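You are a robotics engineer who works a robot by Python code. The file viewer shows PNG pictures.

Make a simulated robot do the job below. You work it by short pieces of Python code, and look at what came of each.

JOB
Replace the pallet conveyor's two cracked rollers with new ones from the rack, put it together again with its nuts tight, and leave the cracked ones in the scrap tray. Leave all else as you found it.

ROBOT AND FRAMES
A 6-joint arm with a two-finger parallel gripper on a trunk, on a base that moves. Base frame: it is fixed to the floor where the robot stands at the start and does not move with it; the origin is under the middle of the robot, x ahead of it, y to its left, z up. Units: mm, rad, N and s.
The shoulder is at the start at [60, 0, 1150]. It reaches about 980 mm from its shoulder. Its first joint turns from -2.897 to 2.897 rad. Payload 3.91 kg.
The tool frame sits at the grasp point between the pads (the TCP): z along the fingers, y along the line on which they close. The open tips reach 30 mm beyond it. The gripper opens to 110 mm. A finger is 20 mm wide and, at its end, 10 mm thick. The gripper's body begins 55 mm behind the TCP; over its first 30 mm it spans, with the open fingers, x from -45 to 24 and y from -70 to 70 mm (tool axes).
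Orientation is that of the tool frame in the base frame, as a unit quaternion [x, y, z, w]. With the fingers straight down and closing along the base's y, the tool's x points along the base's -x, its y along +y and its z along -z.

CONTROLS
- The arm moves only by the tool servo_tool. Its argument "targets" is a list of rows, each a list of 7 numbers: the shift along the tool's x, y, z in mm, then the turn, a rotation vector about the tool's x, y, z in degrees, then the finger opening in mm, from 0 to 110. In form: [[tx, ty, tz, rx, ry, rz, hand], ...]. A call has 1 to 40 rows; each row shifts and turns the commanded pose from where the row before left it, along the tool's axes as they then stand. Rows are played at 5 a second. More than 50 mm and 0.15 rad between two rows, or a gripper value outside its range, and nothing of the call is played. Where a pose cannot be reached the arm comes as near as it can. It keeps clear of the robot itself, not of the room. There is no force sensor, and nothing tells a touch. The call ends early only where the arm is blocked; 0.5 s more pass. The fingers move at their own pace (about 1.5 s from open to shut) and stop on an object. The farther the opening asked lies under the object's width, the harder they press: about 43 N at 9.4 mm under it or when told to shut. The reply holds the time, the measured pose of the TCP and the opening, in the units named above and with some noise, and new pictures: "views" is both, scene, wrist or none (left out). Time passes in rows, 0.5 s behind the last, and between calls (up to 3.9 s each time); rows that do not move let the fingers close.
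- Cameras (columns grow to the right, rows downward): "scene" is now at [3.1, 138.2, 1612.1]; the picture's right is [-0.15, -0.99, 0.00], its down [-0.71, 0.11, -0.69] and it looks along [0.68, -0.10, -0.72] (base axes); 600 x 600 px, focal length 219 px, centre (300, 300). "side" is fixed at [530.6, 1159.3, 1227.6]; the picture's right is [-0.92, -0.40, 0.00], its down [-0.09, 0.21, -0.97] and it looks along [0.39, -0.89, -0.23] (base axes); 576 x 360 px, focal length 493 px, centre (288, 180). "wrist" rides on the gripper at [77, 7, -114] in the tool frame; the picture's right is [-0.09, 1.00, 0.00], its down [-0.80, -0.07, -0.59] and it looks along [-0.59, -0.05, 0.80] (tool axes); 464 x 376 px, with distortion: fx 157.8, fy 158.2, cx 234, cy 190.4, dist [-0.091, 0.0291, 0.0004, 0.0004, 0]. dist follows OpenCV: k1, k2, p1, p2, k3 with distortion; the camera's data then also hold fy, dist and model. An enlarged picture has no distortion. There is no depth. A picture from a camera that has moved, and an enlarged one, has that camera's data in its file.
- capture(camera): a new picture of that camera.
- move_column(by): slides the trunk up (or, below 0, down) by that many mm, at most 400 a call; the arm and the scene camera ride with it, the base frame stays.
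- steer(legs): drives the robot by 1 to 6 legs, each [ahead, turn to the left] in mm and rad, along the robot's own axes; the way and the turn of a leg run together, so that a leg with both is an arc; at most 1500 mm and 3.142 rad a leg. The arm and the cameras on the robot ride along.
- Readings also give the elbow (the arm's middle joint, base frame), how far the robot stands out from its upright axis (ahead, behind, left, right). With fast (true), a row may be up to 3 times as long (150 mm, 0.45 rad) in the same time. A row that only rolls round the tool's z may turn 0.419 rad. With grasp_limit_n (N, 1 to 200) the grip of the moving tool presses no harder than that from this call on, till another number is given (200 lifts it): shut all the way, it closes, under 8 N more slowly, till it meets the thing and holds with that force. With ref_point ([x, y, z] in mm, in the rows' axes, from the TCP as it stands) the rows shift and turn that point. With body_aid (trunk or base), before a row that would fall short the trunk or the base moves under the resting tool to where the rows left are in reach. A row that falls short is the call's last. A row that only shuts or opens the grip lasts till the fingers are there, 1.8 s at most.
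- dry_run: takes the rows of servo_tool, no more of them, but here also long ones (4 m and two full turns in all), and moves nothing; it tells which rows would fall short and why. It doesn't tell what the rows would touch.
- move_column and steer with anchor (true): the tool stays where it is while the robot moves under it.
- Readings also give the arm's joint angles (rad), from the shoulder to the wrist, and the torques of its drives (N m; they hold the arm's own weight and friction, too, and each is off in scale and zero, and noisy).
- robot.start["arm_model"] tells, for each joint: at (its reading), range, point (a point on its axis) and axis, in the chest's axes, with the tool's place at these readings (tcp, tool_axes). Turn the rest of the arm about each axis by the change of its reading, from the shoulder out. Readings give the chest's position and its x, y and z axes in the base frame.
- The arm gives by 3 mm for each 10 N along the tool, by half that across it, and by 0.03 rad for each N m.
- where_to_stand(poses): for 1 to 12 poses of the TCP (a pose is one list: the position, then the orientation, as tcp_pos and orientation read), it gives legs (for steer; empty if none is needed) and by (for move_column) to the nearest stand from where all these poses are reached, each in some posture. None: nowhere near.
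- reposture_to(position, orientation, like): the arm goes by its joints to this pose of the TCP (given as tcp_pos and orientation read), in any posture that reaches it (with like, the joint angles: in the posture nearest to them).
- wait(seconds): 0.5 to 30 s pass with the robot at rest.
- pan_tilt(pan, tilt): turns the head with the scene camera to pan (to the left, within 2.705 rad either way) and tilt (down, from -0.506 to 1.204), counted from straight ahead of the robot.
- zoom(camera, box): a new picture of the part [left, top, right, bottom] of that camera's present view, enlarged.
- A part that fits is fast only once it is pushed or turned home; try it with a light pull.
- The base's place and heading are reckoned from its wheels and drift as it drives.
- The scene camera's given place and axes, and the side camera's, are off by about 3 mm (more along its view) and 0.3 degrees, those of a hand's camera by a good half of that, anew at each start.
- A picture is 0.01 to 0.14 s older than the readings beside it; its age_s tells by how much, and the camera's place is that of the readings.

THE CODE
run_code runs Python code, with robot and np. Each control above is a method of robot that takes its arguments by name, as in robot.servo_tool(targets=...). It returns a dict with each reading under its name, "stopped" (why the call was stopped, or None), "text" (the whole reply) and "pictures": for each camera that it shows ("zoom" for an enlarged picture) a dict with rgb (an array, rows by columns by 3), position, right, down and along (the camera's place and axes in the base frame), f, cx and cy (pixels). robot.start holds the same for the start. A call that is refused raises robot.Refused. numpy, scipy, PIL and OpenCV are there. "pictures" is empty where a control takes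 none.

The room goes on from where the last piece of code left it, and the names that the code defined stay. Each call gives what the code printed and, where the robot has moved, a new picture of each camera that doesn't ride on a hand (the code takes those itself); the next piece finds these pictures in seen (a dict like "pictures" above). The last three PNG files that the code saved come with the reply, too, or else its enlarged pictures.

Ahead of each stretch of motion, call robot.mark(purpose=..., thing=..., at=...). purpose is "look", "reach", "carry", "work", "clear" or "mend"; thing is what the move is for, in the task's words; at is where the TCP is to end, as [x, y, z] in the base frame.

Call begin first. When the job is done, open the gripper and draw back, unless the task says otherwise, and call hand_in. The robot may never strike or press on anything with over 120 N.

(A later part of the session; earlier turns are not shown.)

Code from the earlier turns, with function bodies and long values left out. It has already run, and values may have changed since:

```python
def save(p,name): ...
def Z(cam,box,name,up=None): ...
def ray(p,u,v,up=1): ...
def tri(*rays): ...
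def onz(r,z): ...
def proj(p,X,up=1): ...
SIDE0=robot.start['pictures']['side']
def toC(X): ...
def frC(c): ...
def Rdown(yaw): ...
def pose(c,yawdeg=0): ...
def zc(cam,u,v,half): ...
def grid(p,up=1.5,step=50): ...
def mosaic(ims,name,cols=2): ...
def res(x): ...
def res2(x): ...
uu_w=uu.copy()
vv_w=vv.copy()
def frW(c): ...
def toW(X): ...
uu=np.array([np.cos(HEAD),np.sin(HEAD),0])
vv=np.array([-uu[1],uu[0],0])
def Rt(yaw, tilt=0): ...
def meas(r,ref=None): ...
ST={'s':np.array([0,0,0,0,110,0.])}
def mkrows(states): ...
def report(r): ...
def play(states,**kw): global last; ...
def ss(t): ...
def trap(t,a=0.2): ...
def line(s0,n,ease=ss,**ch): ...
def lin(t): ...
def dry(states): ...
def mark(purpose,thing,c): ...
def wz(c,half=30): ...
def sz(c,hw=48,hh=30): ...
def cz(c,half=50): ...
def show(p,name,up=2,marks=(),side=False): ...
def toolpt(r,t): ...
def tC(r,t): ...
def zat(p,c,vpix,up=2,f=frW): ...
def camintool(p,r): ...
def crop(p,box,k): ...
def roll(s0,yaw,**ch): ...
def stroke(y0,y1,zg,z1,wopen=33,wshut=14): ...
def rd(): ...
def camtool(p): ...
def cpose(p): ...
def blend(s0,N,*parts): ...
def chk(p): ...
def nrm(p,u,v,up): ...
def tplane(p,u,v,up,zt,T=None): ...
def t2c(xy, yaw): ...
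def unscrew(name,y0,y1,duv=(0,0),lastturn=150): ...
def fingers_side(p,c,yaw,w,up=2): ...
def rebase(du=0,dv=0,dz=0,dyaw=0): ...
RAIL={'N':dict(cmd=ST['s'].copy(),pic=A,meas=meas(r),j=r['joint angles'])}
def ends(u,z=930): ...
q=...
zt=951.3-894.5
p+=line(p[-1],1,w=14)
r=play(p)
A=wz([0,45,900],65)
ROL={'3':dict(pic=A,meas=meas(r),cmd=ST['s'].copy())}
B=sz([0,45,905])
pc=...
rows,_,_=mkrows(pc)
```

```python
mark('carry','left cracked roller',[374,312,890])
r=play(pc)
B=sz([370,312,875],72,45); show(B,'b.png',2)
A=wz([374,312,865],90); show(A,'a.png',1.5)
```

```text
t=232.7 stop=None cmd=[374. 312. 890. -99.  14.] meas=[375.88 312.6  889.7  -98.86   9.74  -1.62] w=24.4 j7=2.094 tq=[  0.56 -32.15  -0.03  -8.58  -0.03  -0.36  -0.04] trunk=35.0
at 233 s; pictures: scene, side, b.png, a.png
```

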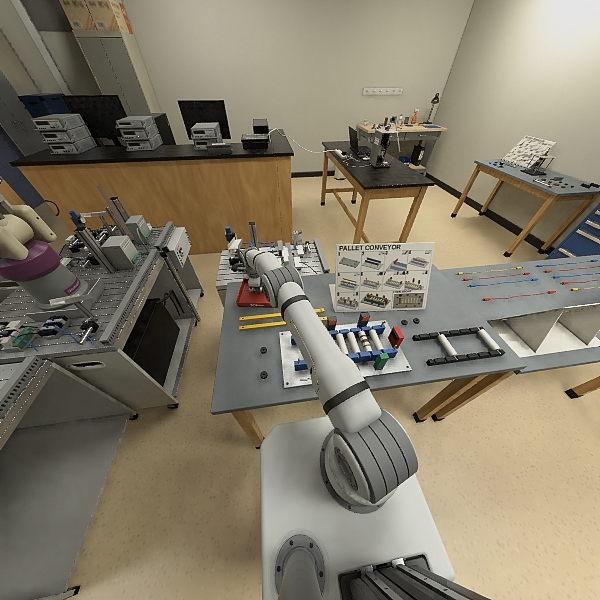

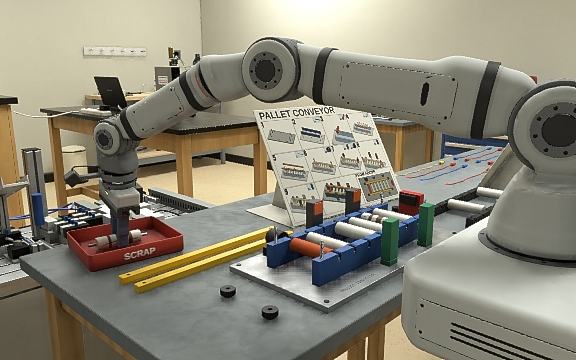

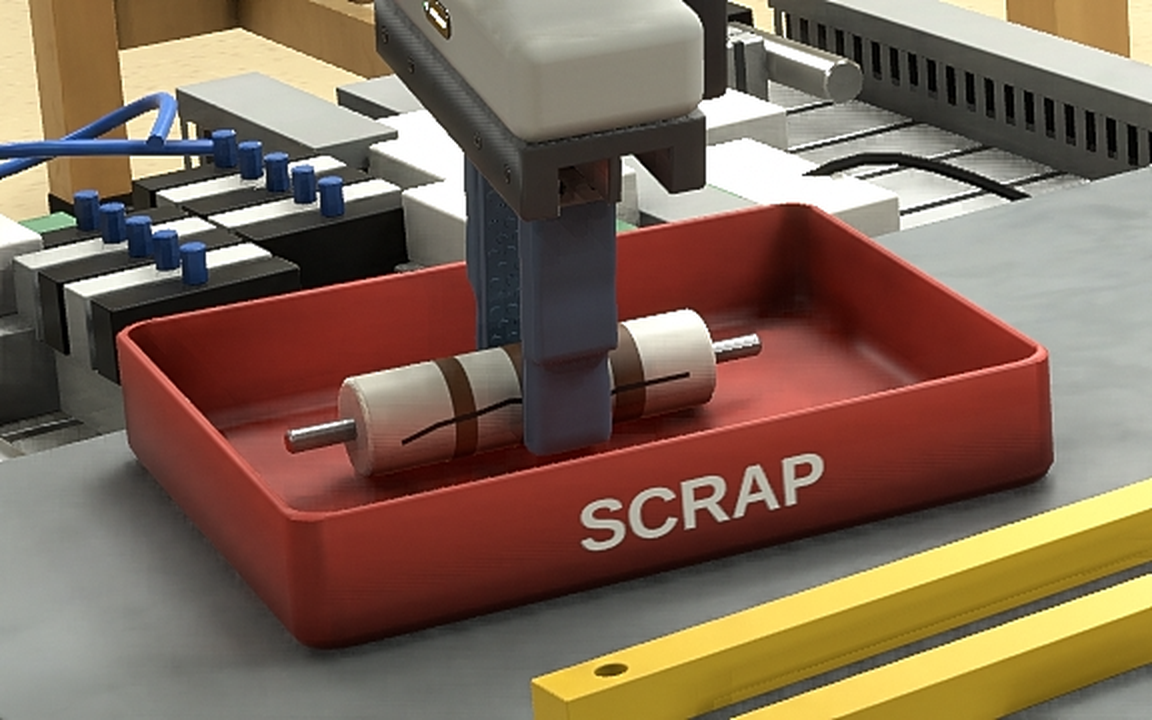

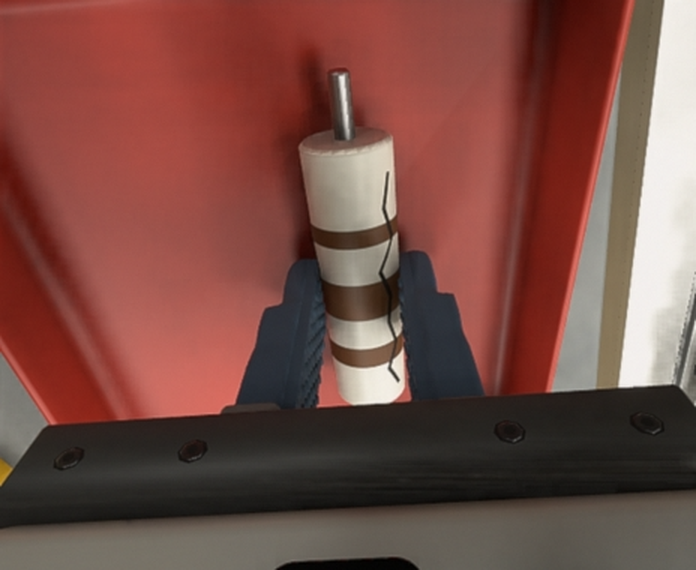

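```python
mark('reach','right cracked roller',[0,-90,918])
p=line(ST['s'],1,w=35)
p+=blend(p[-1],25,('z',1000,0,8),('u',0,3,21),('v',-89.8,4,22),('yaw',0,4,22,lambda t:trap(t,0.2)),('tilt',0,4,16),('z',952,20,25))
chk(p); r=play(p)
A=wz([0,-90,900],65); show(A,'a.png',2)
B=sz([0,-90,915]); show(B,'b.png',2)
for tt,q in fingers_side(B,[0,-89.8,952],0,35): print(tt,q)
```

```text
rows 26 max step 45.6 max roll 6.9
t=238.9 stop=None cmd=[  0.  -89.8 952.    0.   35. ] meas=[  0.08 -89.03 952.4   -0.41   0.11   0.02] w=34.5 j7=-0.436 tq=[  0.64 -17.03  -0.01  -4.55  -0.02  -0.08   0.  ] trunk=35.0
(10, 17.5, 30) [569.94 355.32]
(-10, 17.5, 30) [474.55 332.32]
(10, 27.5, 30) [537.69 367.49]
(-10, 27.5, 30) [442.07 344.17]
(10, -17.5, 30) [679.49 314.  ]
(-10, -17.5, 30) [584.9  292.04]
(10, -27.5, 30) [709.87 302.54]
(-10, -27.5, 30) [615.51 280.87]
at 239 s; pictures: scene, side, a.png, b.png
```

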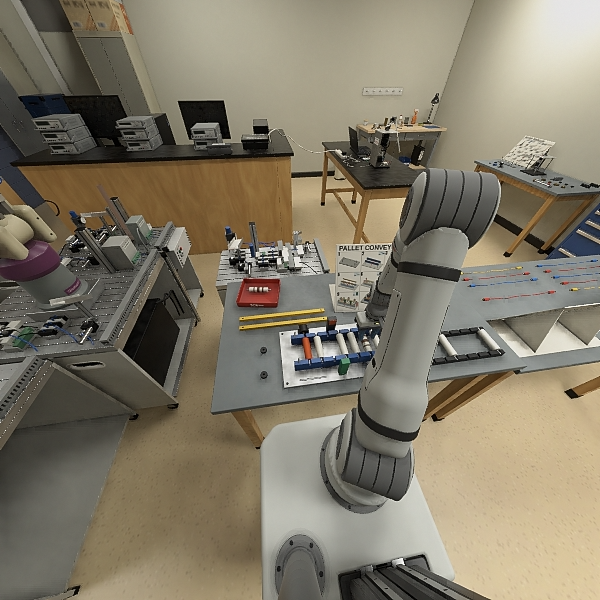

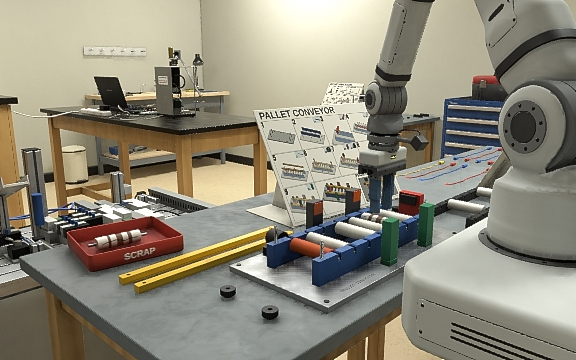

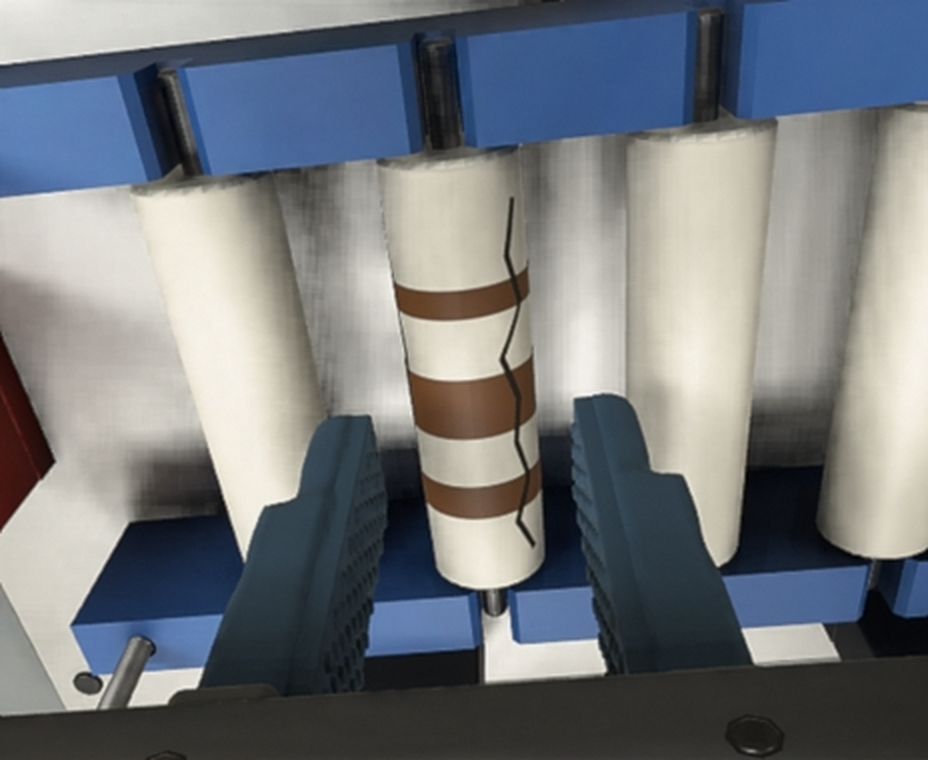

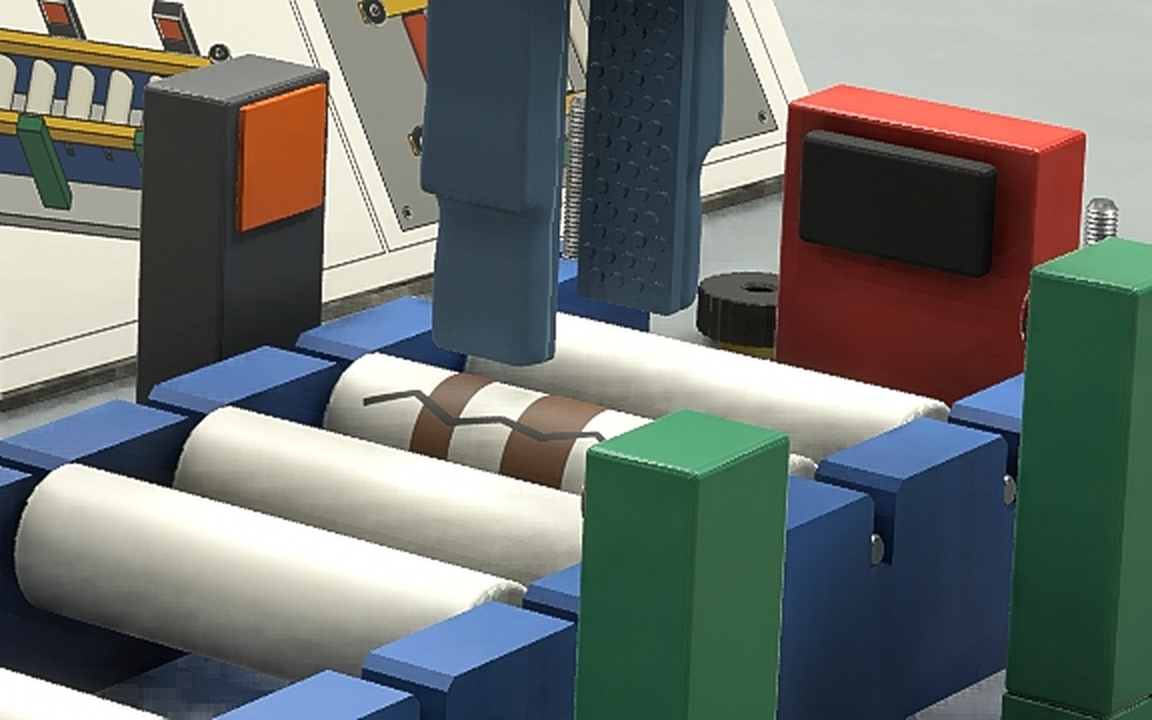

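```python
zt=952.2-905.6
q=np.array([tplane(A,*x,2,zt) for x in [(397,44),(411,153),(466,35),(477,144),(474,597),(476,645),(517,590),(520,641)]]); print(q)
zt=952.2-894.5
q=np.array([tplane(A,*x,2,zt) for x in [(383,200),(521,190),(409,380),(535,370),(431,540),(544,530)]]); print(q)
dy=q[:,1].mean(); print(dy); assert abs(dy)<2.5
Bt=sz([370,312,875],72,45); show(Bt,'c.png',1.5)
rebase(du=1.0,dv=-dy)
p=line(ST['s'],5,u=0,v=-89.8,z=918.5); p+=line(p[-1],1,w=14)
r=play(p)
A=wz([0,-90,900],65); show(A,'a.png',1.5); ROL['6']=dict(pic=A,meas=meas(r),cmd=ST['s'].copy())
assert 23<r['gripper_width']<26
mark('carry','right cracked roller',[322,319,889])
pc=blend(ST['s'],28,('z',1005,0,7),('u',321,5,23),('v',319,4,22),('yaw',-99,4,22,lambda t:trap(t,0.2)),('tilt',-5,8,22),('z',898,19,25),('z',889.3,24,28))
chk(pc); r=play(pc)
B=sz([350,312,875],72,45); show(B,'b.png',2)
```

```text
[[ 64.14  -6.67  46.6 ]
 [ 48.44  -6.53  46.6 ]
 [ 64.39   4.14  46.6 ]
 [ 48.84   4.51  46.6 ]
 [-45.57  -4.33  46.6 ]
 [-60.05  -5.13  46.6 ]
 [-44.43   5.58  46.6 ]
 [-59.73   5.38  46.6 ]]
[[ 38.93 -13.56  57.7 ]
 [ 38.43  11.67  57.7 ]
 [  3.54 -13.45  57.7 ]
 [  3.44  12.55  57.7 ]
 [-36.54 -13.59  57.7 ]
 [-36.06  12.76  57.7 ]]
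-0.6044190837272634
t=241.0 stop=None cmd=[  0.  -89.8 918.5   0.   14. ] meas=[ -1.19 -90.78 919.7    0.18   0.02  -0.11] w=24.9 j7=-0.449 tq=[  0.25 -17.64  -0.21  -3.8    0.06  -0.05   0.02] trunk=35.0
rows 28 max step 43.1 max roll 6.9
t=246.9 stop=None cmd=[321.  319.  889.3 -99.   14. ] meas=[320.86 319.2  891.2  -98.69   4.89  -0.89] w=24.8 j7=2.096 tq=[  0.96 -29.44   0.06  -8.31  -0.02  -0.29  -0.01] trunk=35.0
at 247 s; pictures: scene, side, c.png, a.png, b.png
```

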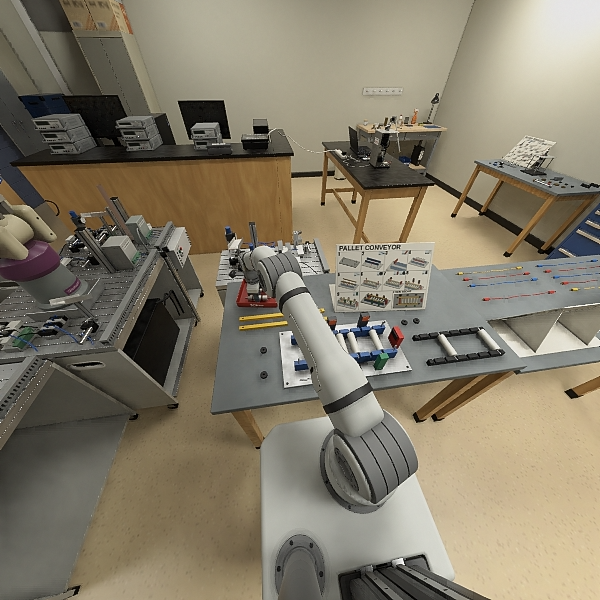

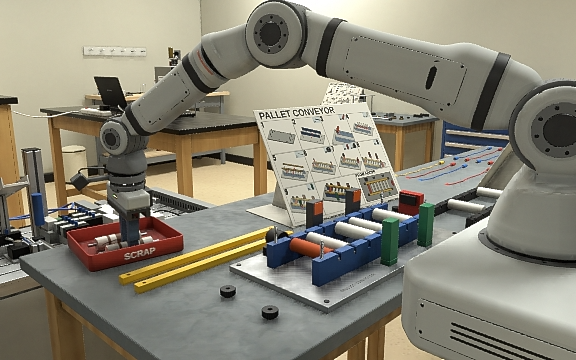

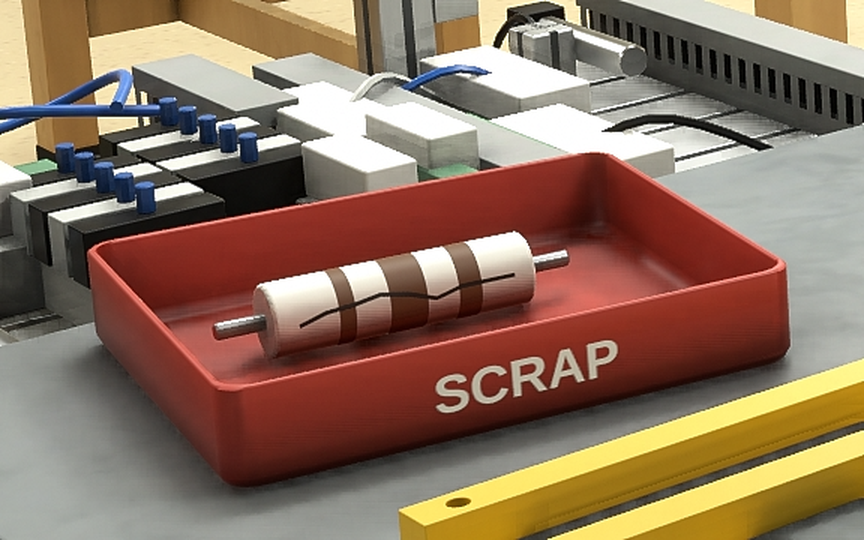

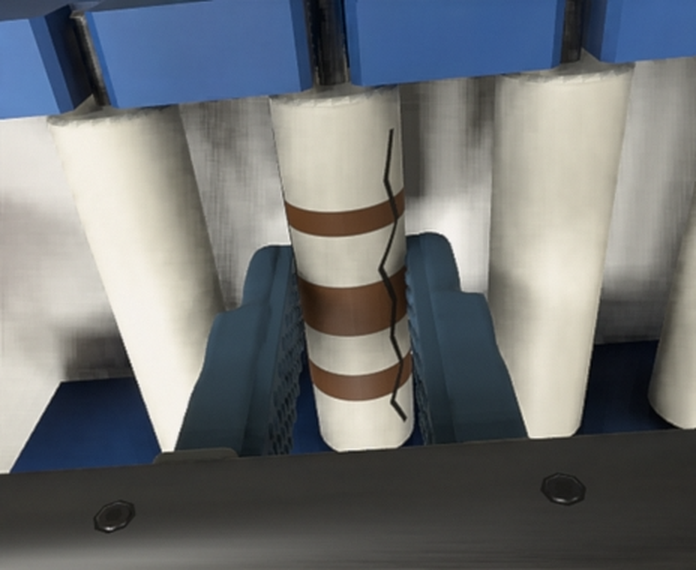

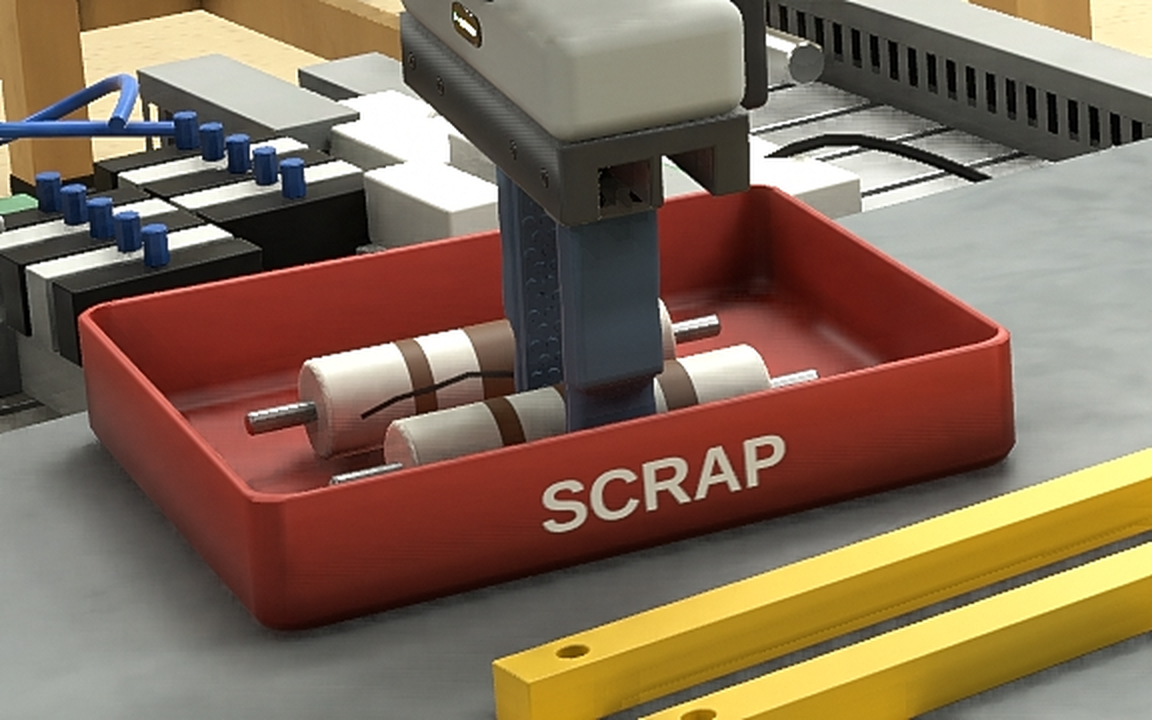

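```python
mark('reach','new roller in the rack',[-46,-414,893])
tz=lambda t:trap(t,0.25)
p=line(ST['s'],1,w=35)
p+=blend(p[-1],30,('z',1005,0,8),('u',-46,3,27,tz),('v',-414,4,28,tz),('yaw',0,4,26,lambda t:trap(t,0.2)),('tilt',0,4,16),('w',38,10,20),('z',927,22,30))
chk(p); r=play(p)
A=wz([-46,-414,875],65); show(A,'a.png',2)
B=sz([-46,-414,890]); show(B,'b.png',2)
for tt,q in fingers_side(B,[-46,-414,927],0,38): print(tt,q)
```

```text
rows 31 max step 45.5 max roll 5.6
t=253.8 stop=None cmd=[ -46. -414.  927.    0.   38.] meas=[ -44.63 -415.16  925.4    -0.07    0.02   -0.11] w=37.9 j7=-0.993 tq=[  0.53 -23.85  -0.45  -7.17  -0.04  -0.1   -0.06] trunk=35.0
(10, 19.0, 30) [585.34 354.67]
(-10, 19.0, 30) [493.94 337.17]
(10, 29.0, 30) [564.3  363.91]
(-10, 29.0, 30) [472.61 346.2 ]
(10, -19.0, 30) [663.18 320.53]
(-10, -19.0, 30) [572.86 303.74]
(10, -29.0, 30) [683.12 311.78]
(-10, -29.0, 30) [593.08 295.18]
at 254 s; pictures: scene, side, a.png, b.png
```

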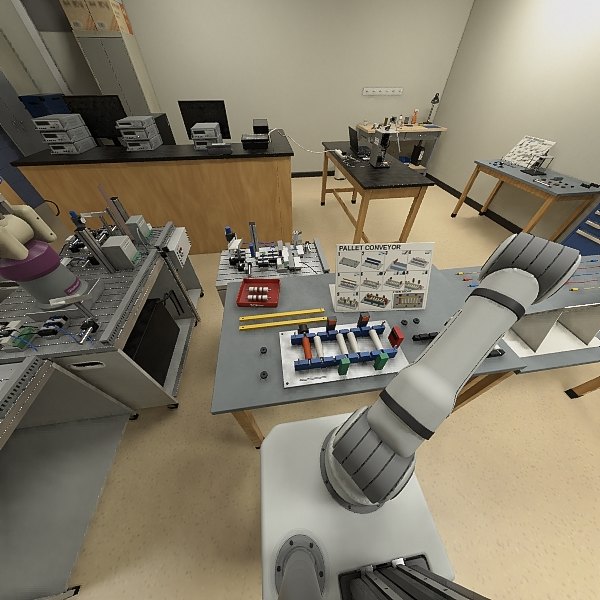

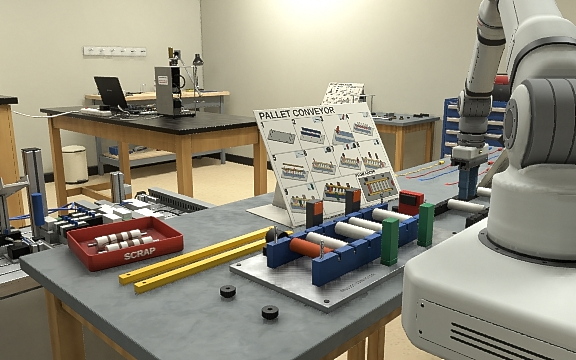

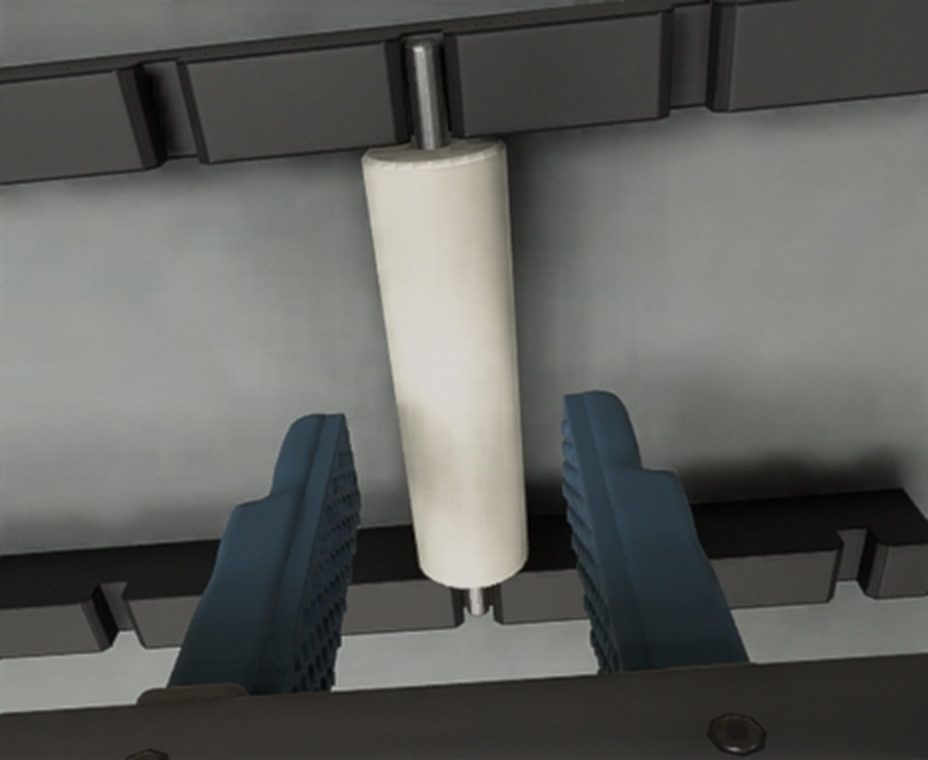

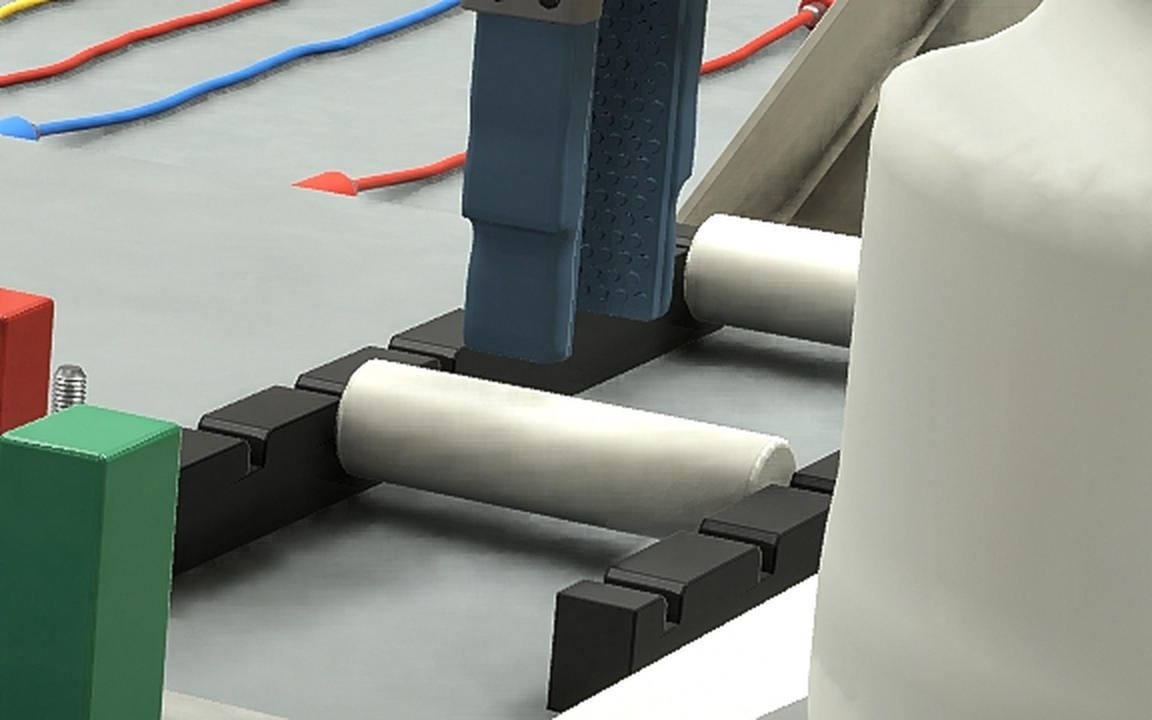

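```python
zt=926.3-869.1
q=np.array([tplane(A,*x,2,zt) for x in [(367,200),(509,190),(394,380),(520,370),(416,540),(527,530)]]); print(q, q[:,1].mean())
print('near face edges',tplane(A,363,157,2,zt),tplane(A,506,146,2,zt))
print('top near',tplane(A,436,164,2,zt-12.2),'top far',tplane(A,475,587,2,zt-12.2),'axle ends',tplane(A,422,43,2,zt-2.5),tplane(A,478,614,2,zt-2.5))
# the same features on the old roller over its slots, for comparison
```

```text
[[ 38.63 -13.19  57.2 ]
 [ 38.07  12.71  57.2 ]
 [  3.24 -12.83  57.2 ]
 [  3.15  13.12  57.2 ]
 [-36.83 -12.89  57.2 ]
 [-36.31  12.94  57.2 ]] -0.025446290164879315
near face edges [ 45.88 -12.83  57.2 ] [45.43 12.57 57.2 ]
top near [46.11  0.44 45.  ] top far [-42.43   0.23  45.  ] axle ends [62.58 -0.35 54.7 ] [-58.19  -0.06  54.7 ]
at 254 s; pictures: none, as the robot has not moved
```

```python
rebase(du=1.7,dv=-0.5,dz=-0.7)
p=line(ST['s'],5,u=-46.2,z=893.2); p+=line(p[-1],1,w=14)
r=play(p)
A=wz([-46,-414,875],65); show(A,'c.png',1.5); ROL['n1']=dict(pic=A,meas=meas(r),cmd=ST['s'].copy())
assert 23<r['gripper_width']<26
mark('carry','new roller',[0,-89.8,918.5])
pc=blend(ST['s'],22,('z',1000,0,8),('u',0,5,18),('v',-89.8,5,18),('z',948,16,22))
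chk(pc); r=play(pc)
A=wz([0,-90,912],75); show(A,'a.png',2)
B=sz([0,-90,915]); show(B,'b.png',2)
for tt,q in fingers_side(B,[0,-89.8,948],0,25): print(tt,q)
```

```text
t=255.9 stop=None cmd=[ -46.2 -414.5  893.2    0.    14. ] meas=[ -50.03 -414.39  893.4    -0.07    0.04   -0.23] w=24.6 j7=-0.997 tq=[ -0.7  -24.69  -0.31  -5.27   0.09   0.36   0.  ] trunk=35.0
rows 22 max step 37.8 max roll 0.0
t=260.7 stop=None cmd=[  0.  -89.8 948.    0.   14. ] meas=[ -1.01 -90.4  948.6   -0.07   0.11   0.02] w=24.6 j7=-0.449 tq=[  0.52 -18.18   0.04  -4.89   0.03  -0.07  -0.02] trunk=35.0
(10, 12.5, 30) [584.91 371.06]
(-10, 12.5, 30) [489.73 347.95]
(10, 22.5, 30) [552.89 383.28]
(-10, 22.5, 30) [457.49 359.86]
(10, -12.5, 30) [663.1  341.21]
(-10, -12.5, 30) [568.49 318.86]
(10, -22.5, 30) [693.66 329.55]
(-10, -22.5, 30) [599.28 307.49]
at 261 s; pictures: scene, side, c.png, a.png, b.png
```

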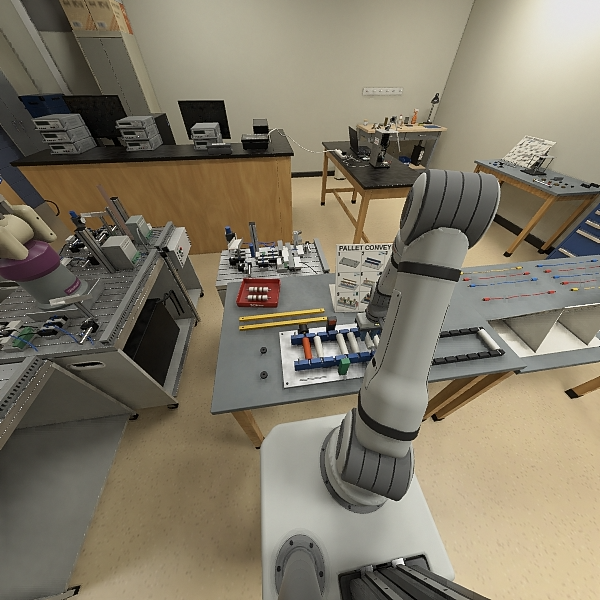

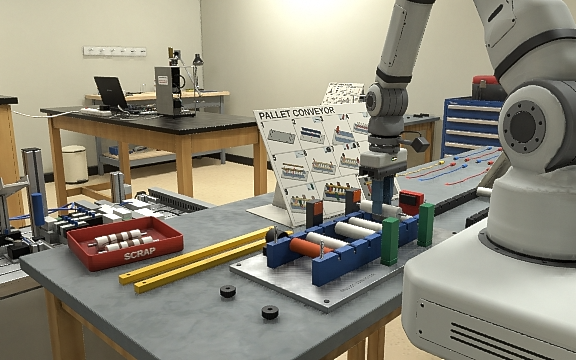

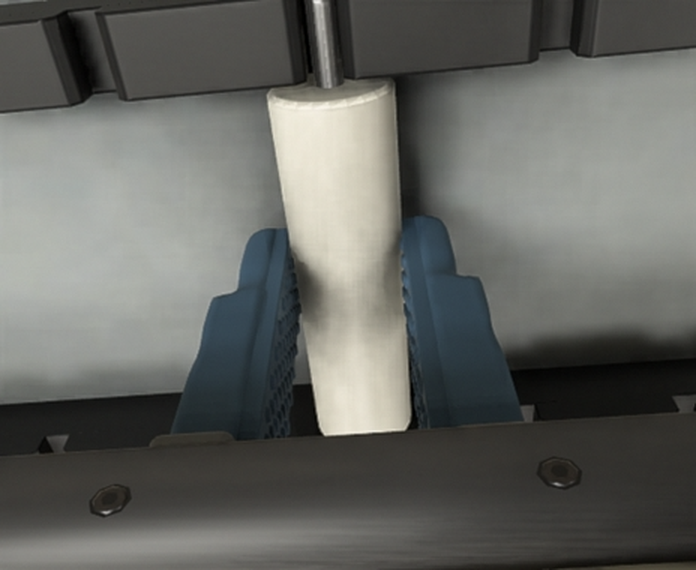

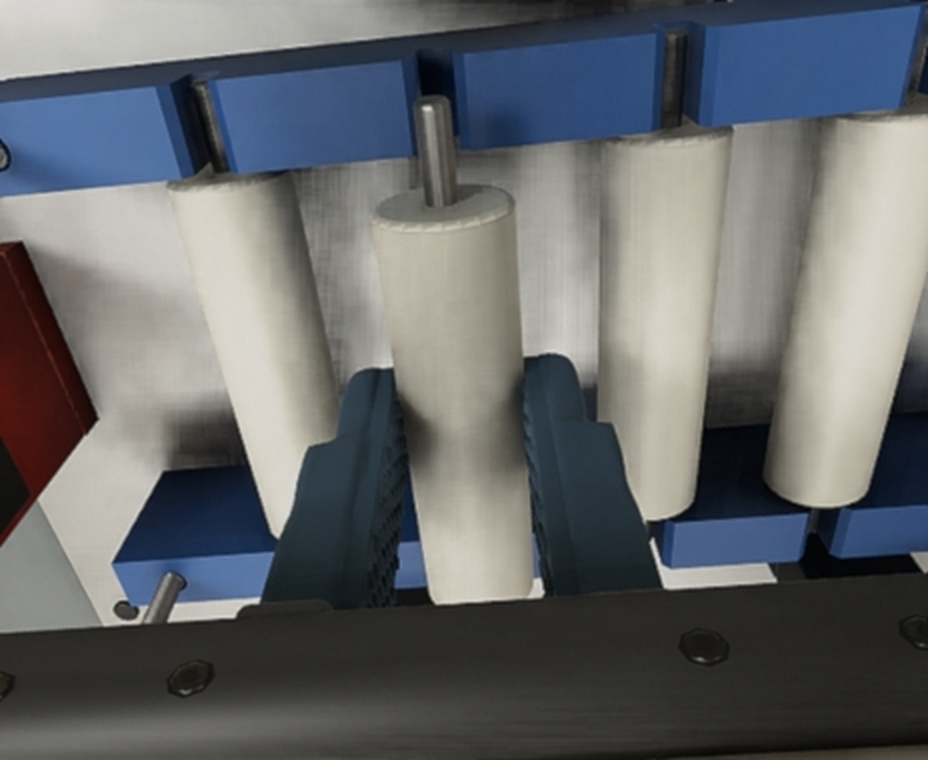

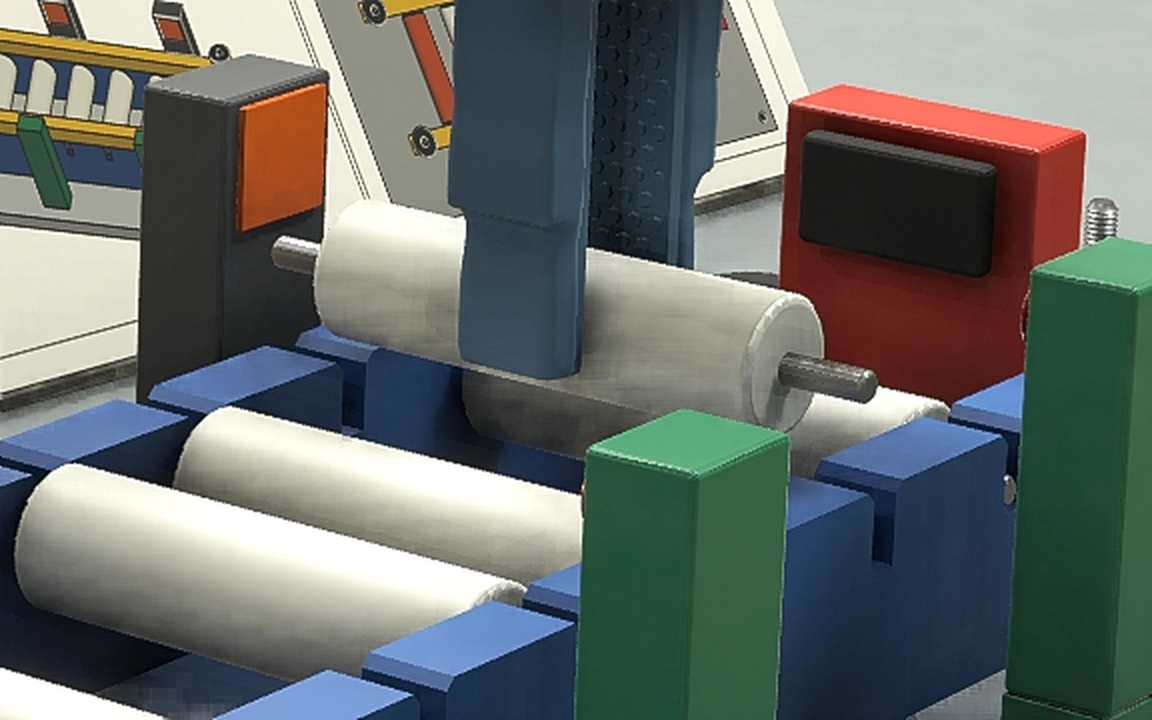

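```python
print('roller face',tplane(A,373,215,2,24),tplane(A,515,203,2,24),'top',tplane(A,446,231,2,24-12.7),'axle',tplane(A,431,98,2,22))
zt=948.5-905.6
print(np.array([tplane(A,*x,2,zt) for x in [(402,59),(412,156),(464,52),(470,146),(672,521),(673,566),(808,514),(113,562)]]))
for u_ in (-61,61): print(proj(B,frW([u_,-89.8,924.5]),2),proj(B,frW([u_,-89.8,894.5]),2))
A6=ROL['6']['pic']; print('old roller in hand',tplane(A6,271,98,1.5,24.5),tplane(A6,399,86,1.5,24.5),tplane(A6,337,107,1.5,24.5-12.7))
```

```text
roller face [ 41.87 -12.1   24.  ] [41.7  12.61 24.  ] top [41.8   0.86 11.3 ] axle [59.33  0.07 22.  ]
[[ 62.89  -5.36  42.9 ]
 [ 46.88  -5.61  42.9 ]
 [ 62.99   5.67  42.9 ]
 [ 47.65   5.48  42.9 ]
 [-45.59  49.95  42.9 ]
 [-61.03  51.35  42.9 ]
 [-46.38  84.39  42.9 ]
 [-46.35 -98.07  42.9 ]]
[879.83 380.48] [870.2  546.73]
[299.15 244.18] [293.86 398.88]
old roller in hand [ 44.3  -12.34  24.5 ] [44.32 12.93 24.5 ] [44.88  1.03 11.8 ]
at 261 s; pictures: none, as the robot has not moved
```

```python
pc=blend(ST['s'],10,('u',-3.2,0,3),('z',917.3,1,10))
r=play(pc)
A=wz([0,-90,900],65); show(A,'a.png',2)
B=sz([0,-90,915]); show(B,'b.png',2)
```

```text
t=262.9 stop=None cmd=[ -3.2 -89.8 917.3   0.   14. ] meas=[ -3.84 -91.12 918.2   -0.07   0.11   0.02] w=24.6 j7=-0.454 tq=[  0.1  -15.9   -0.07  -4.45   0.05  -0.15   0.01] trunk=35.0
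at 263 s; pictures: scene, side, a.png, b.png
```

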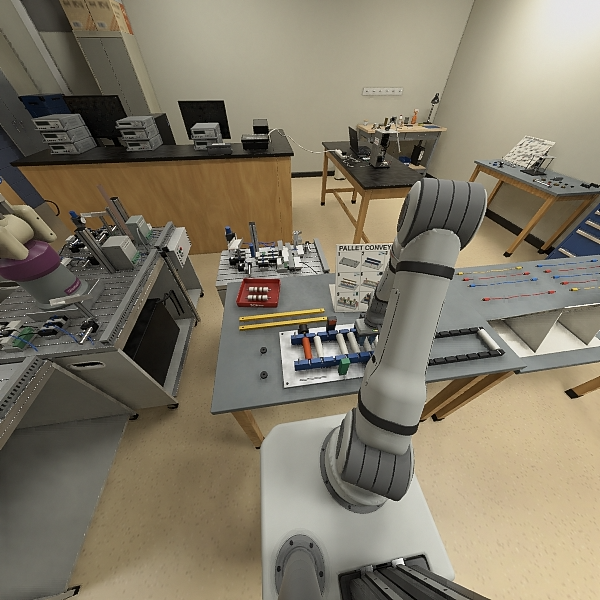

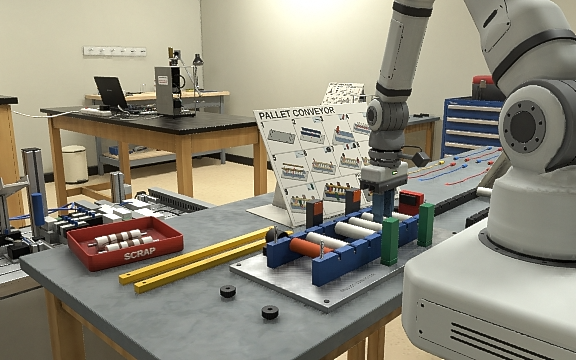

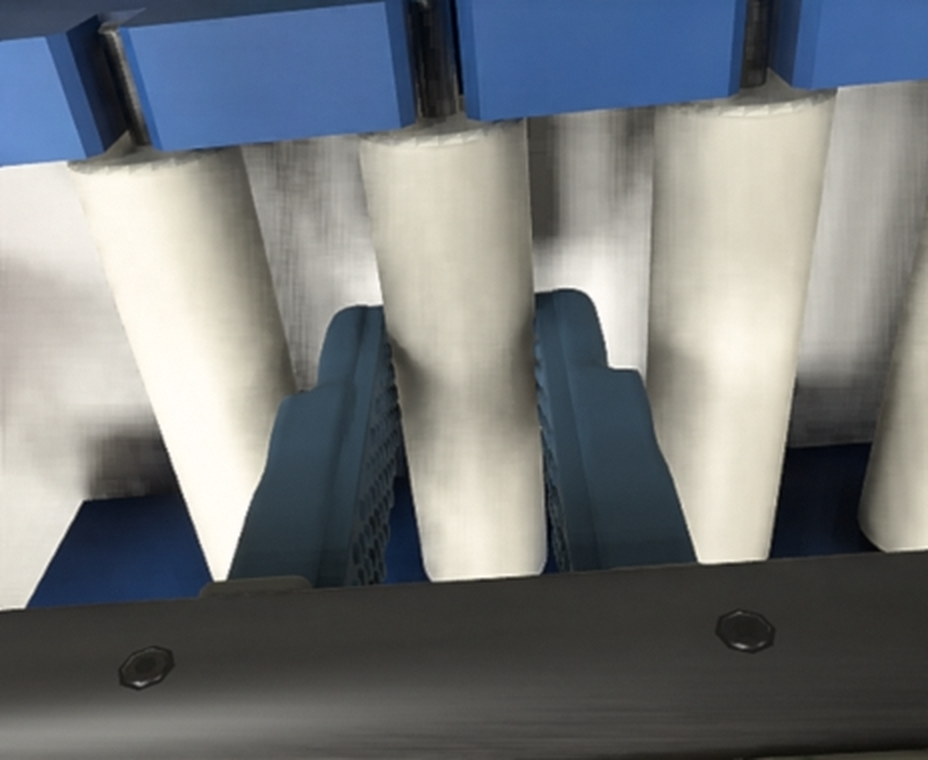

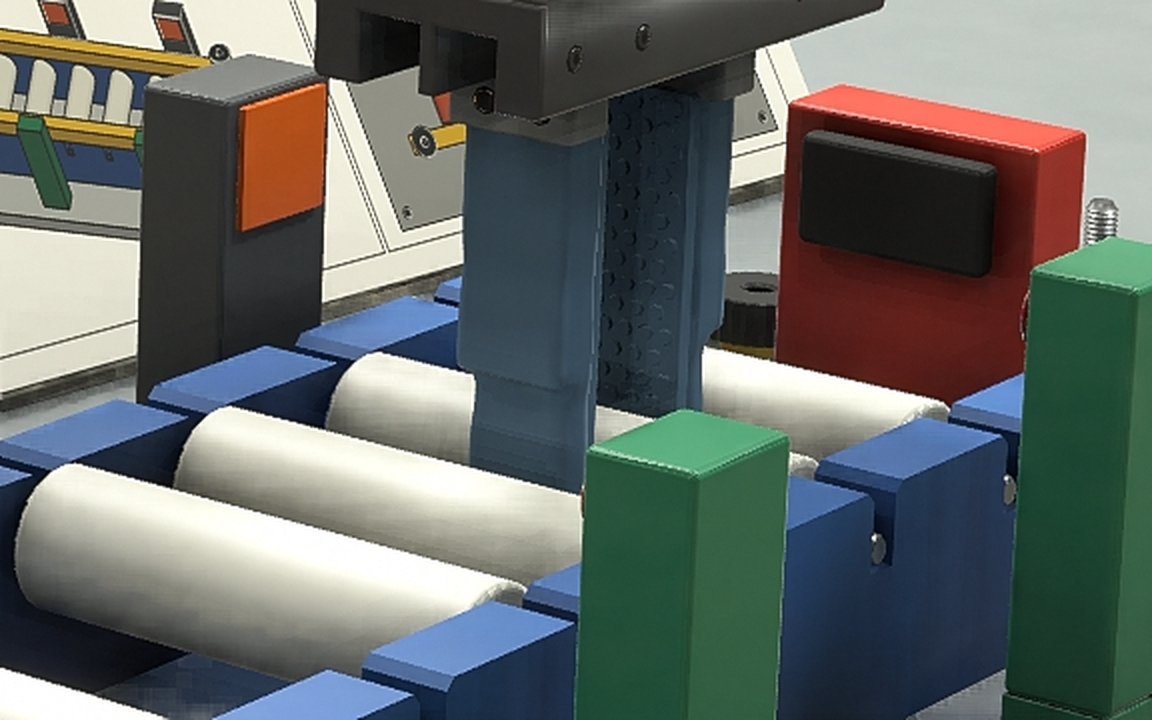

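```python
SCN=robot.capture(camera='scene')['pictures']['scene']
Q=Z('scene',[460,270,600,410],'a.png',1.8)
Q2=robot.start['pictures']['side']
for u_,v_ in [(492,320),(524,357)]: print(toC(onz(ray(SCN,u_,v_),851)))
```

```text
[  52.44 -706.7   851.  ]
[-129.25 -693.46  851.  ]
at 263 s; pictures: a.png
```

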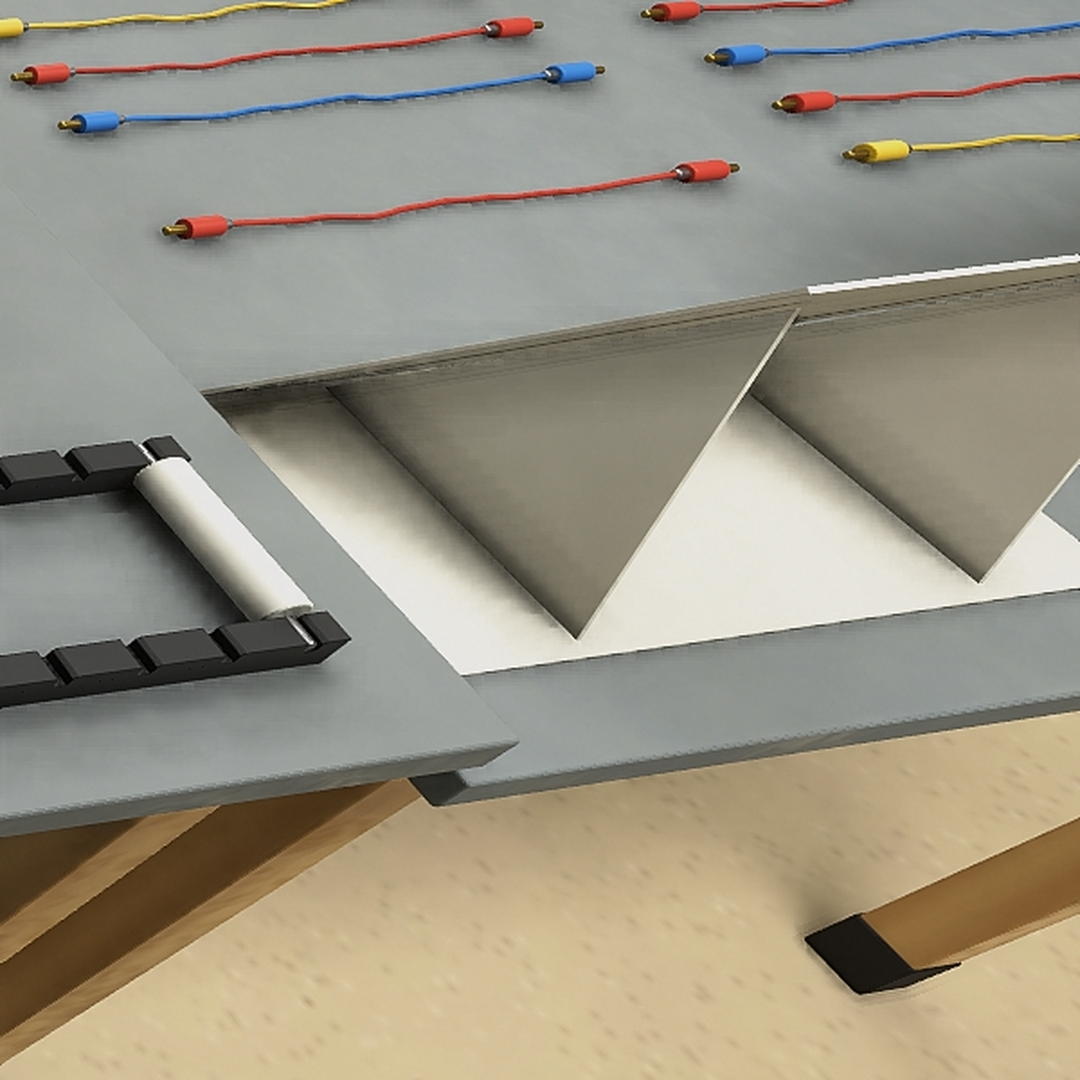

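```python
def rayC(p,u,v,up=1):
    o,d=ray(p,u,v,up); return toC(o),np.array([d@uu,d@vv,d[2]])
def rayW(p,u,v,up=1):
    o,d=ray(p,u,v,up); return toW(o),np.array([d@uu_w,d@vv_w,d[2]])
X,e=tri(rayC(Q,808,290,1.8),rayW(SIDE0,523,122)); print(X,e)
assert X[1]<-700
rebase(du=-0.3,dv=-0.5,dz=0.5)
mark('reach','second new roller in the rack',[-46,-594,893])
p=line(ST['s'],1,w=35)
p+=blend(p[-1],24,('z',1000,0,7),('u',-46,4,20,tz),('v',-594,4,21,tz),('w',38,10,20),('z',927,15,24))
chk(p); dry(p); r=play(p)
A=wz([-46,-594,875],65); show(A,'a.png',2)
```

```text
[ -60.5  -731.96 1061.06] [6.29, 6.29]
rows 25 max step 39.9 max roll 0.0
every row is in reach
t=268.6 stop=None cmd=[ -46. -594.  927.    0.   38.] meas=[ -46.47 -593.29  927.6     0.04    0.23    0.04] w=37.4 j7=-1.131 tq=[  0.43 -29.55  -0.27  -8.8   -0.07   0.02  -0.01] trunk=35.0
at 269 s; pictures: scene, side, a.png
```

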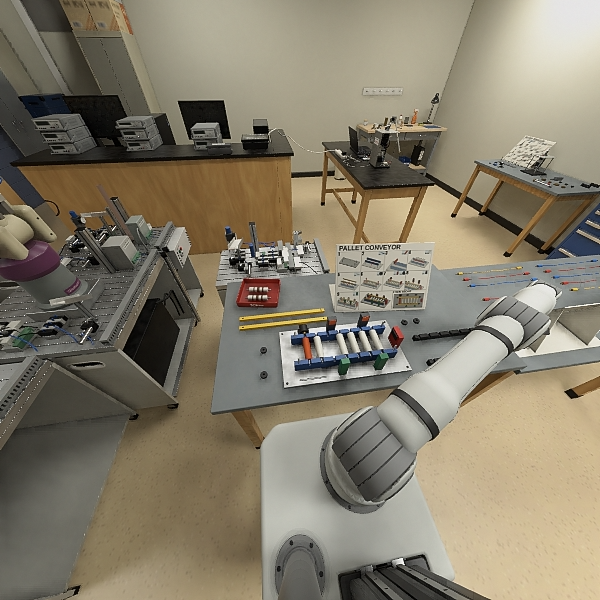

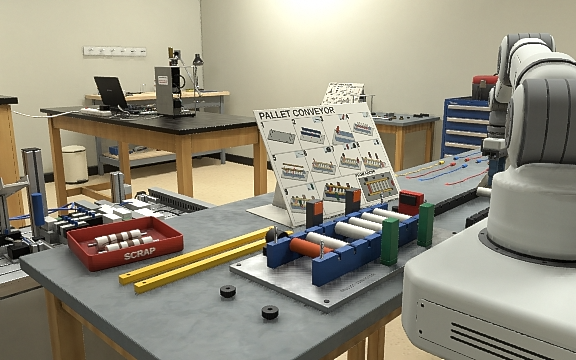

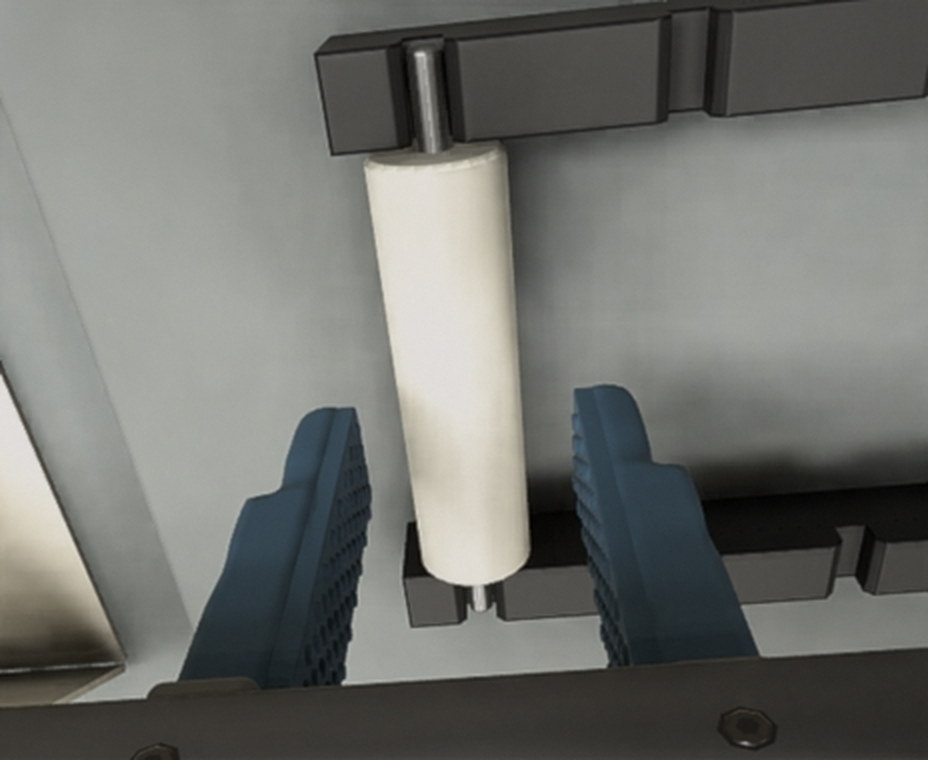

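```python
zt=927.5-869.1
q=np.array([tplane(A,*x,2,zt) for x in [(369,200),(510,190),(396,380),(521,370),(419,540),(529,530)]]); dy=q[:,1].mean()
dx=(tplane(A,438,169,2,zt-12.2)[0]+tplane(A,477,584,2,zt-12.2)[0])/2; print(dx,dy); assert abs(dx)<4 and abs(dy)<3
p=line(ST['s'],5,u=-46-dx*0.7,v=-594+dy,z=892.8); p+=line(p[-1],1,w=14)
r=play(p)
A=wz([-46,-594,875],65); show(A,'c.png',1.5); ROL['n2']=dict(pic=A,meas=meas(r),cmd=ST['s'].copy())
assert 23<r['gripper_width']<26
mark('carry','second new roller',[0,45,918.5])
pc=blend(ST['s'],29,('z',1000,0,8),('u',0,5,24),('v',45,5,25,tz),('z',948,23,29))
chk(pc); r=play(pc)
A=wz([0,45,912],75); show(A,'a.png',2)
B=sz([0,45,915]); show(B,'b.png',2)
for tt,q in fingers_side(B,[0,45,948],0,25): print(tt,q)
```

```text
0.043554658827169135 -1.9676282952440498
t=270.6 stop=None cmd=[ -46.03 -595.97  892.8     0.     14.  ] meas=[ -47.98 -594.7   891.3     0.04    0.23    0.04] w=24.5 j7=-1.133 tq=[ -0.34 -30.9    0.14  -8.12   0.01   0.27   0.02] trunk=35.0
rows 29 max step 42.9 max roll 0.0
t=276.8 stop=None cmd=[  0.  45. 948.   0.  14.] meas=[ -0.53  45.64 948.4    0.04   0.23   0.04] w=24.5 j7=-0.119 tq=[ -0.04 -16.34   0.12  -4.38  -0.08  -0.07   0.  ] trunk=35.0
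(10, 12.5, 30) [577.92 374.59]
(-10, 12.5, 30) [480.01 346.69]
(10, 22.5, 30) [539.18 389.38]
(-10, 22.5, 30) [441.1  361.06]
(10, -12.5, 30) [672.3  338.56]
(-10, -12.5, 30) [574.85 311.66]
(10, -22.5, 30) [709.11 324.52]
(-10, -22.5, 30) [611.84 297.99]
at 277 s; pictures: scene, side, c.png, a.png, b.png
```

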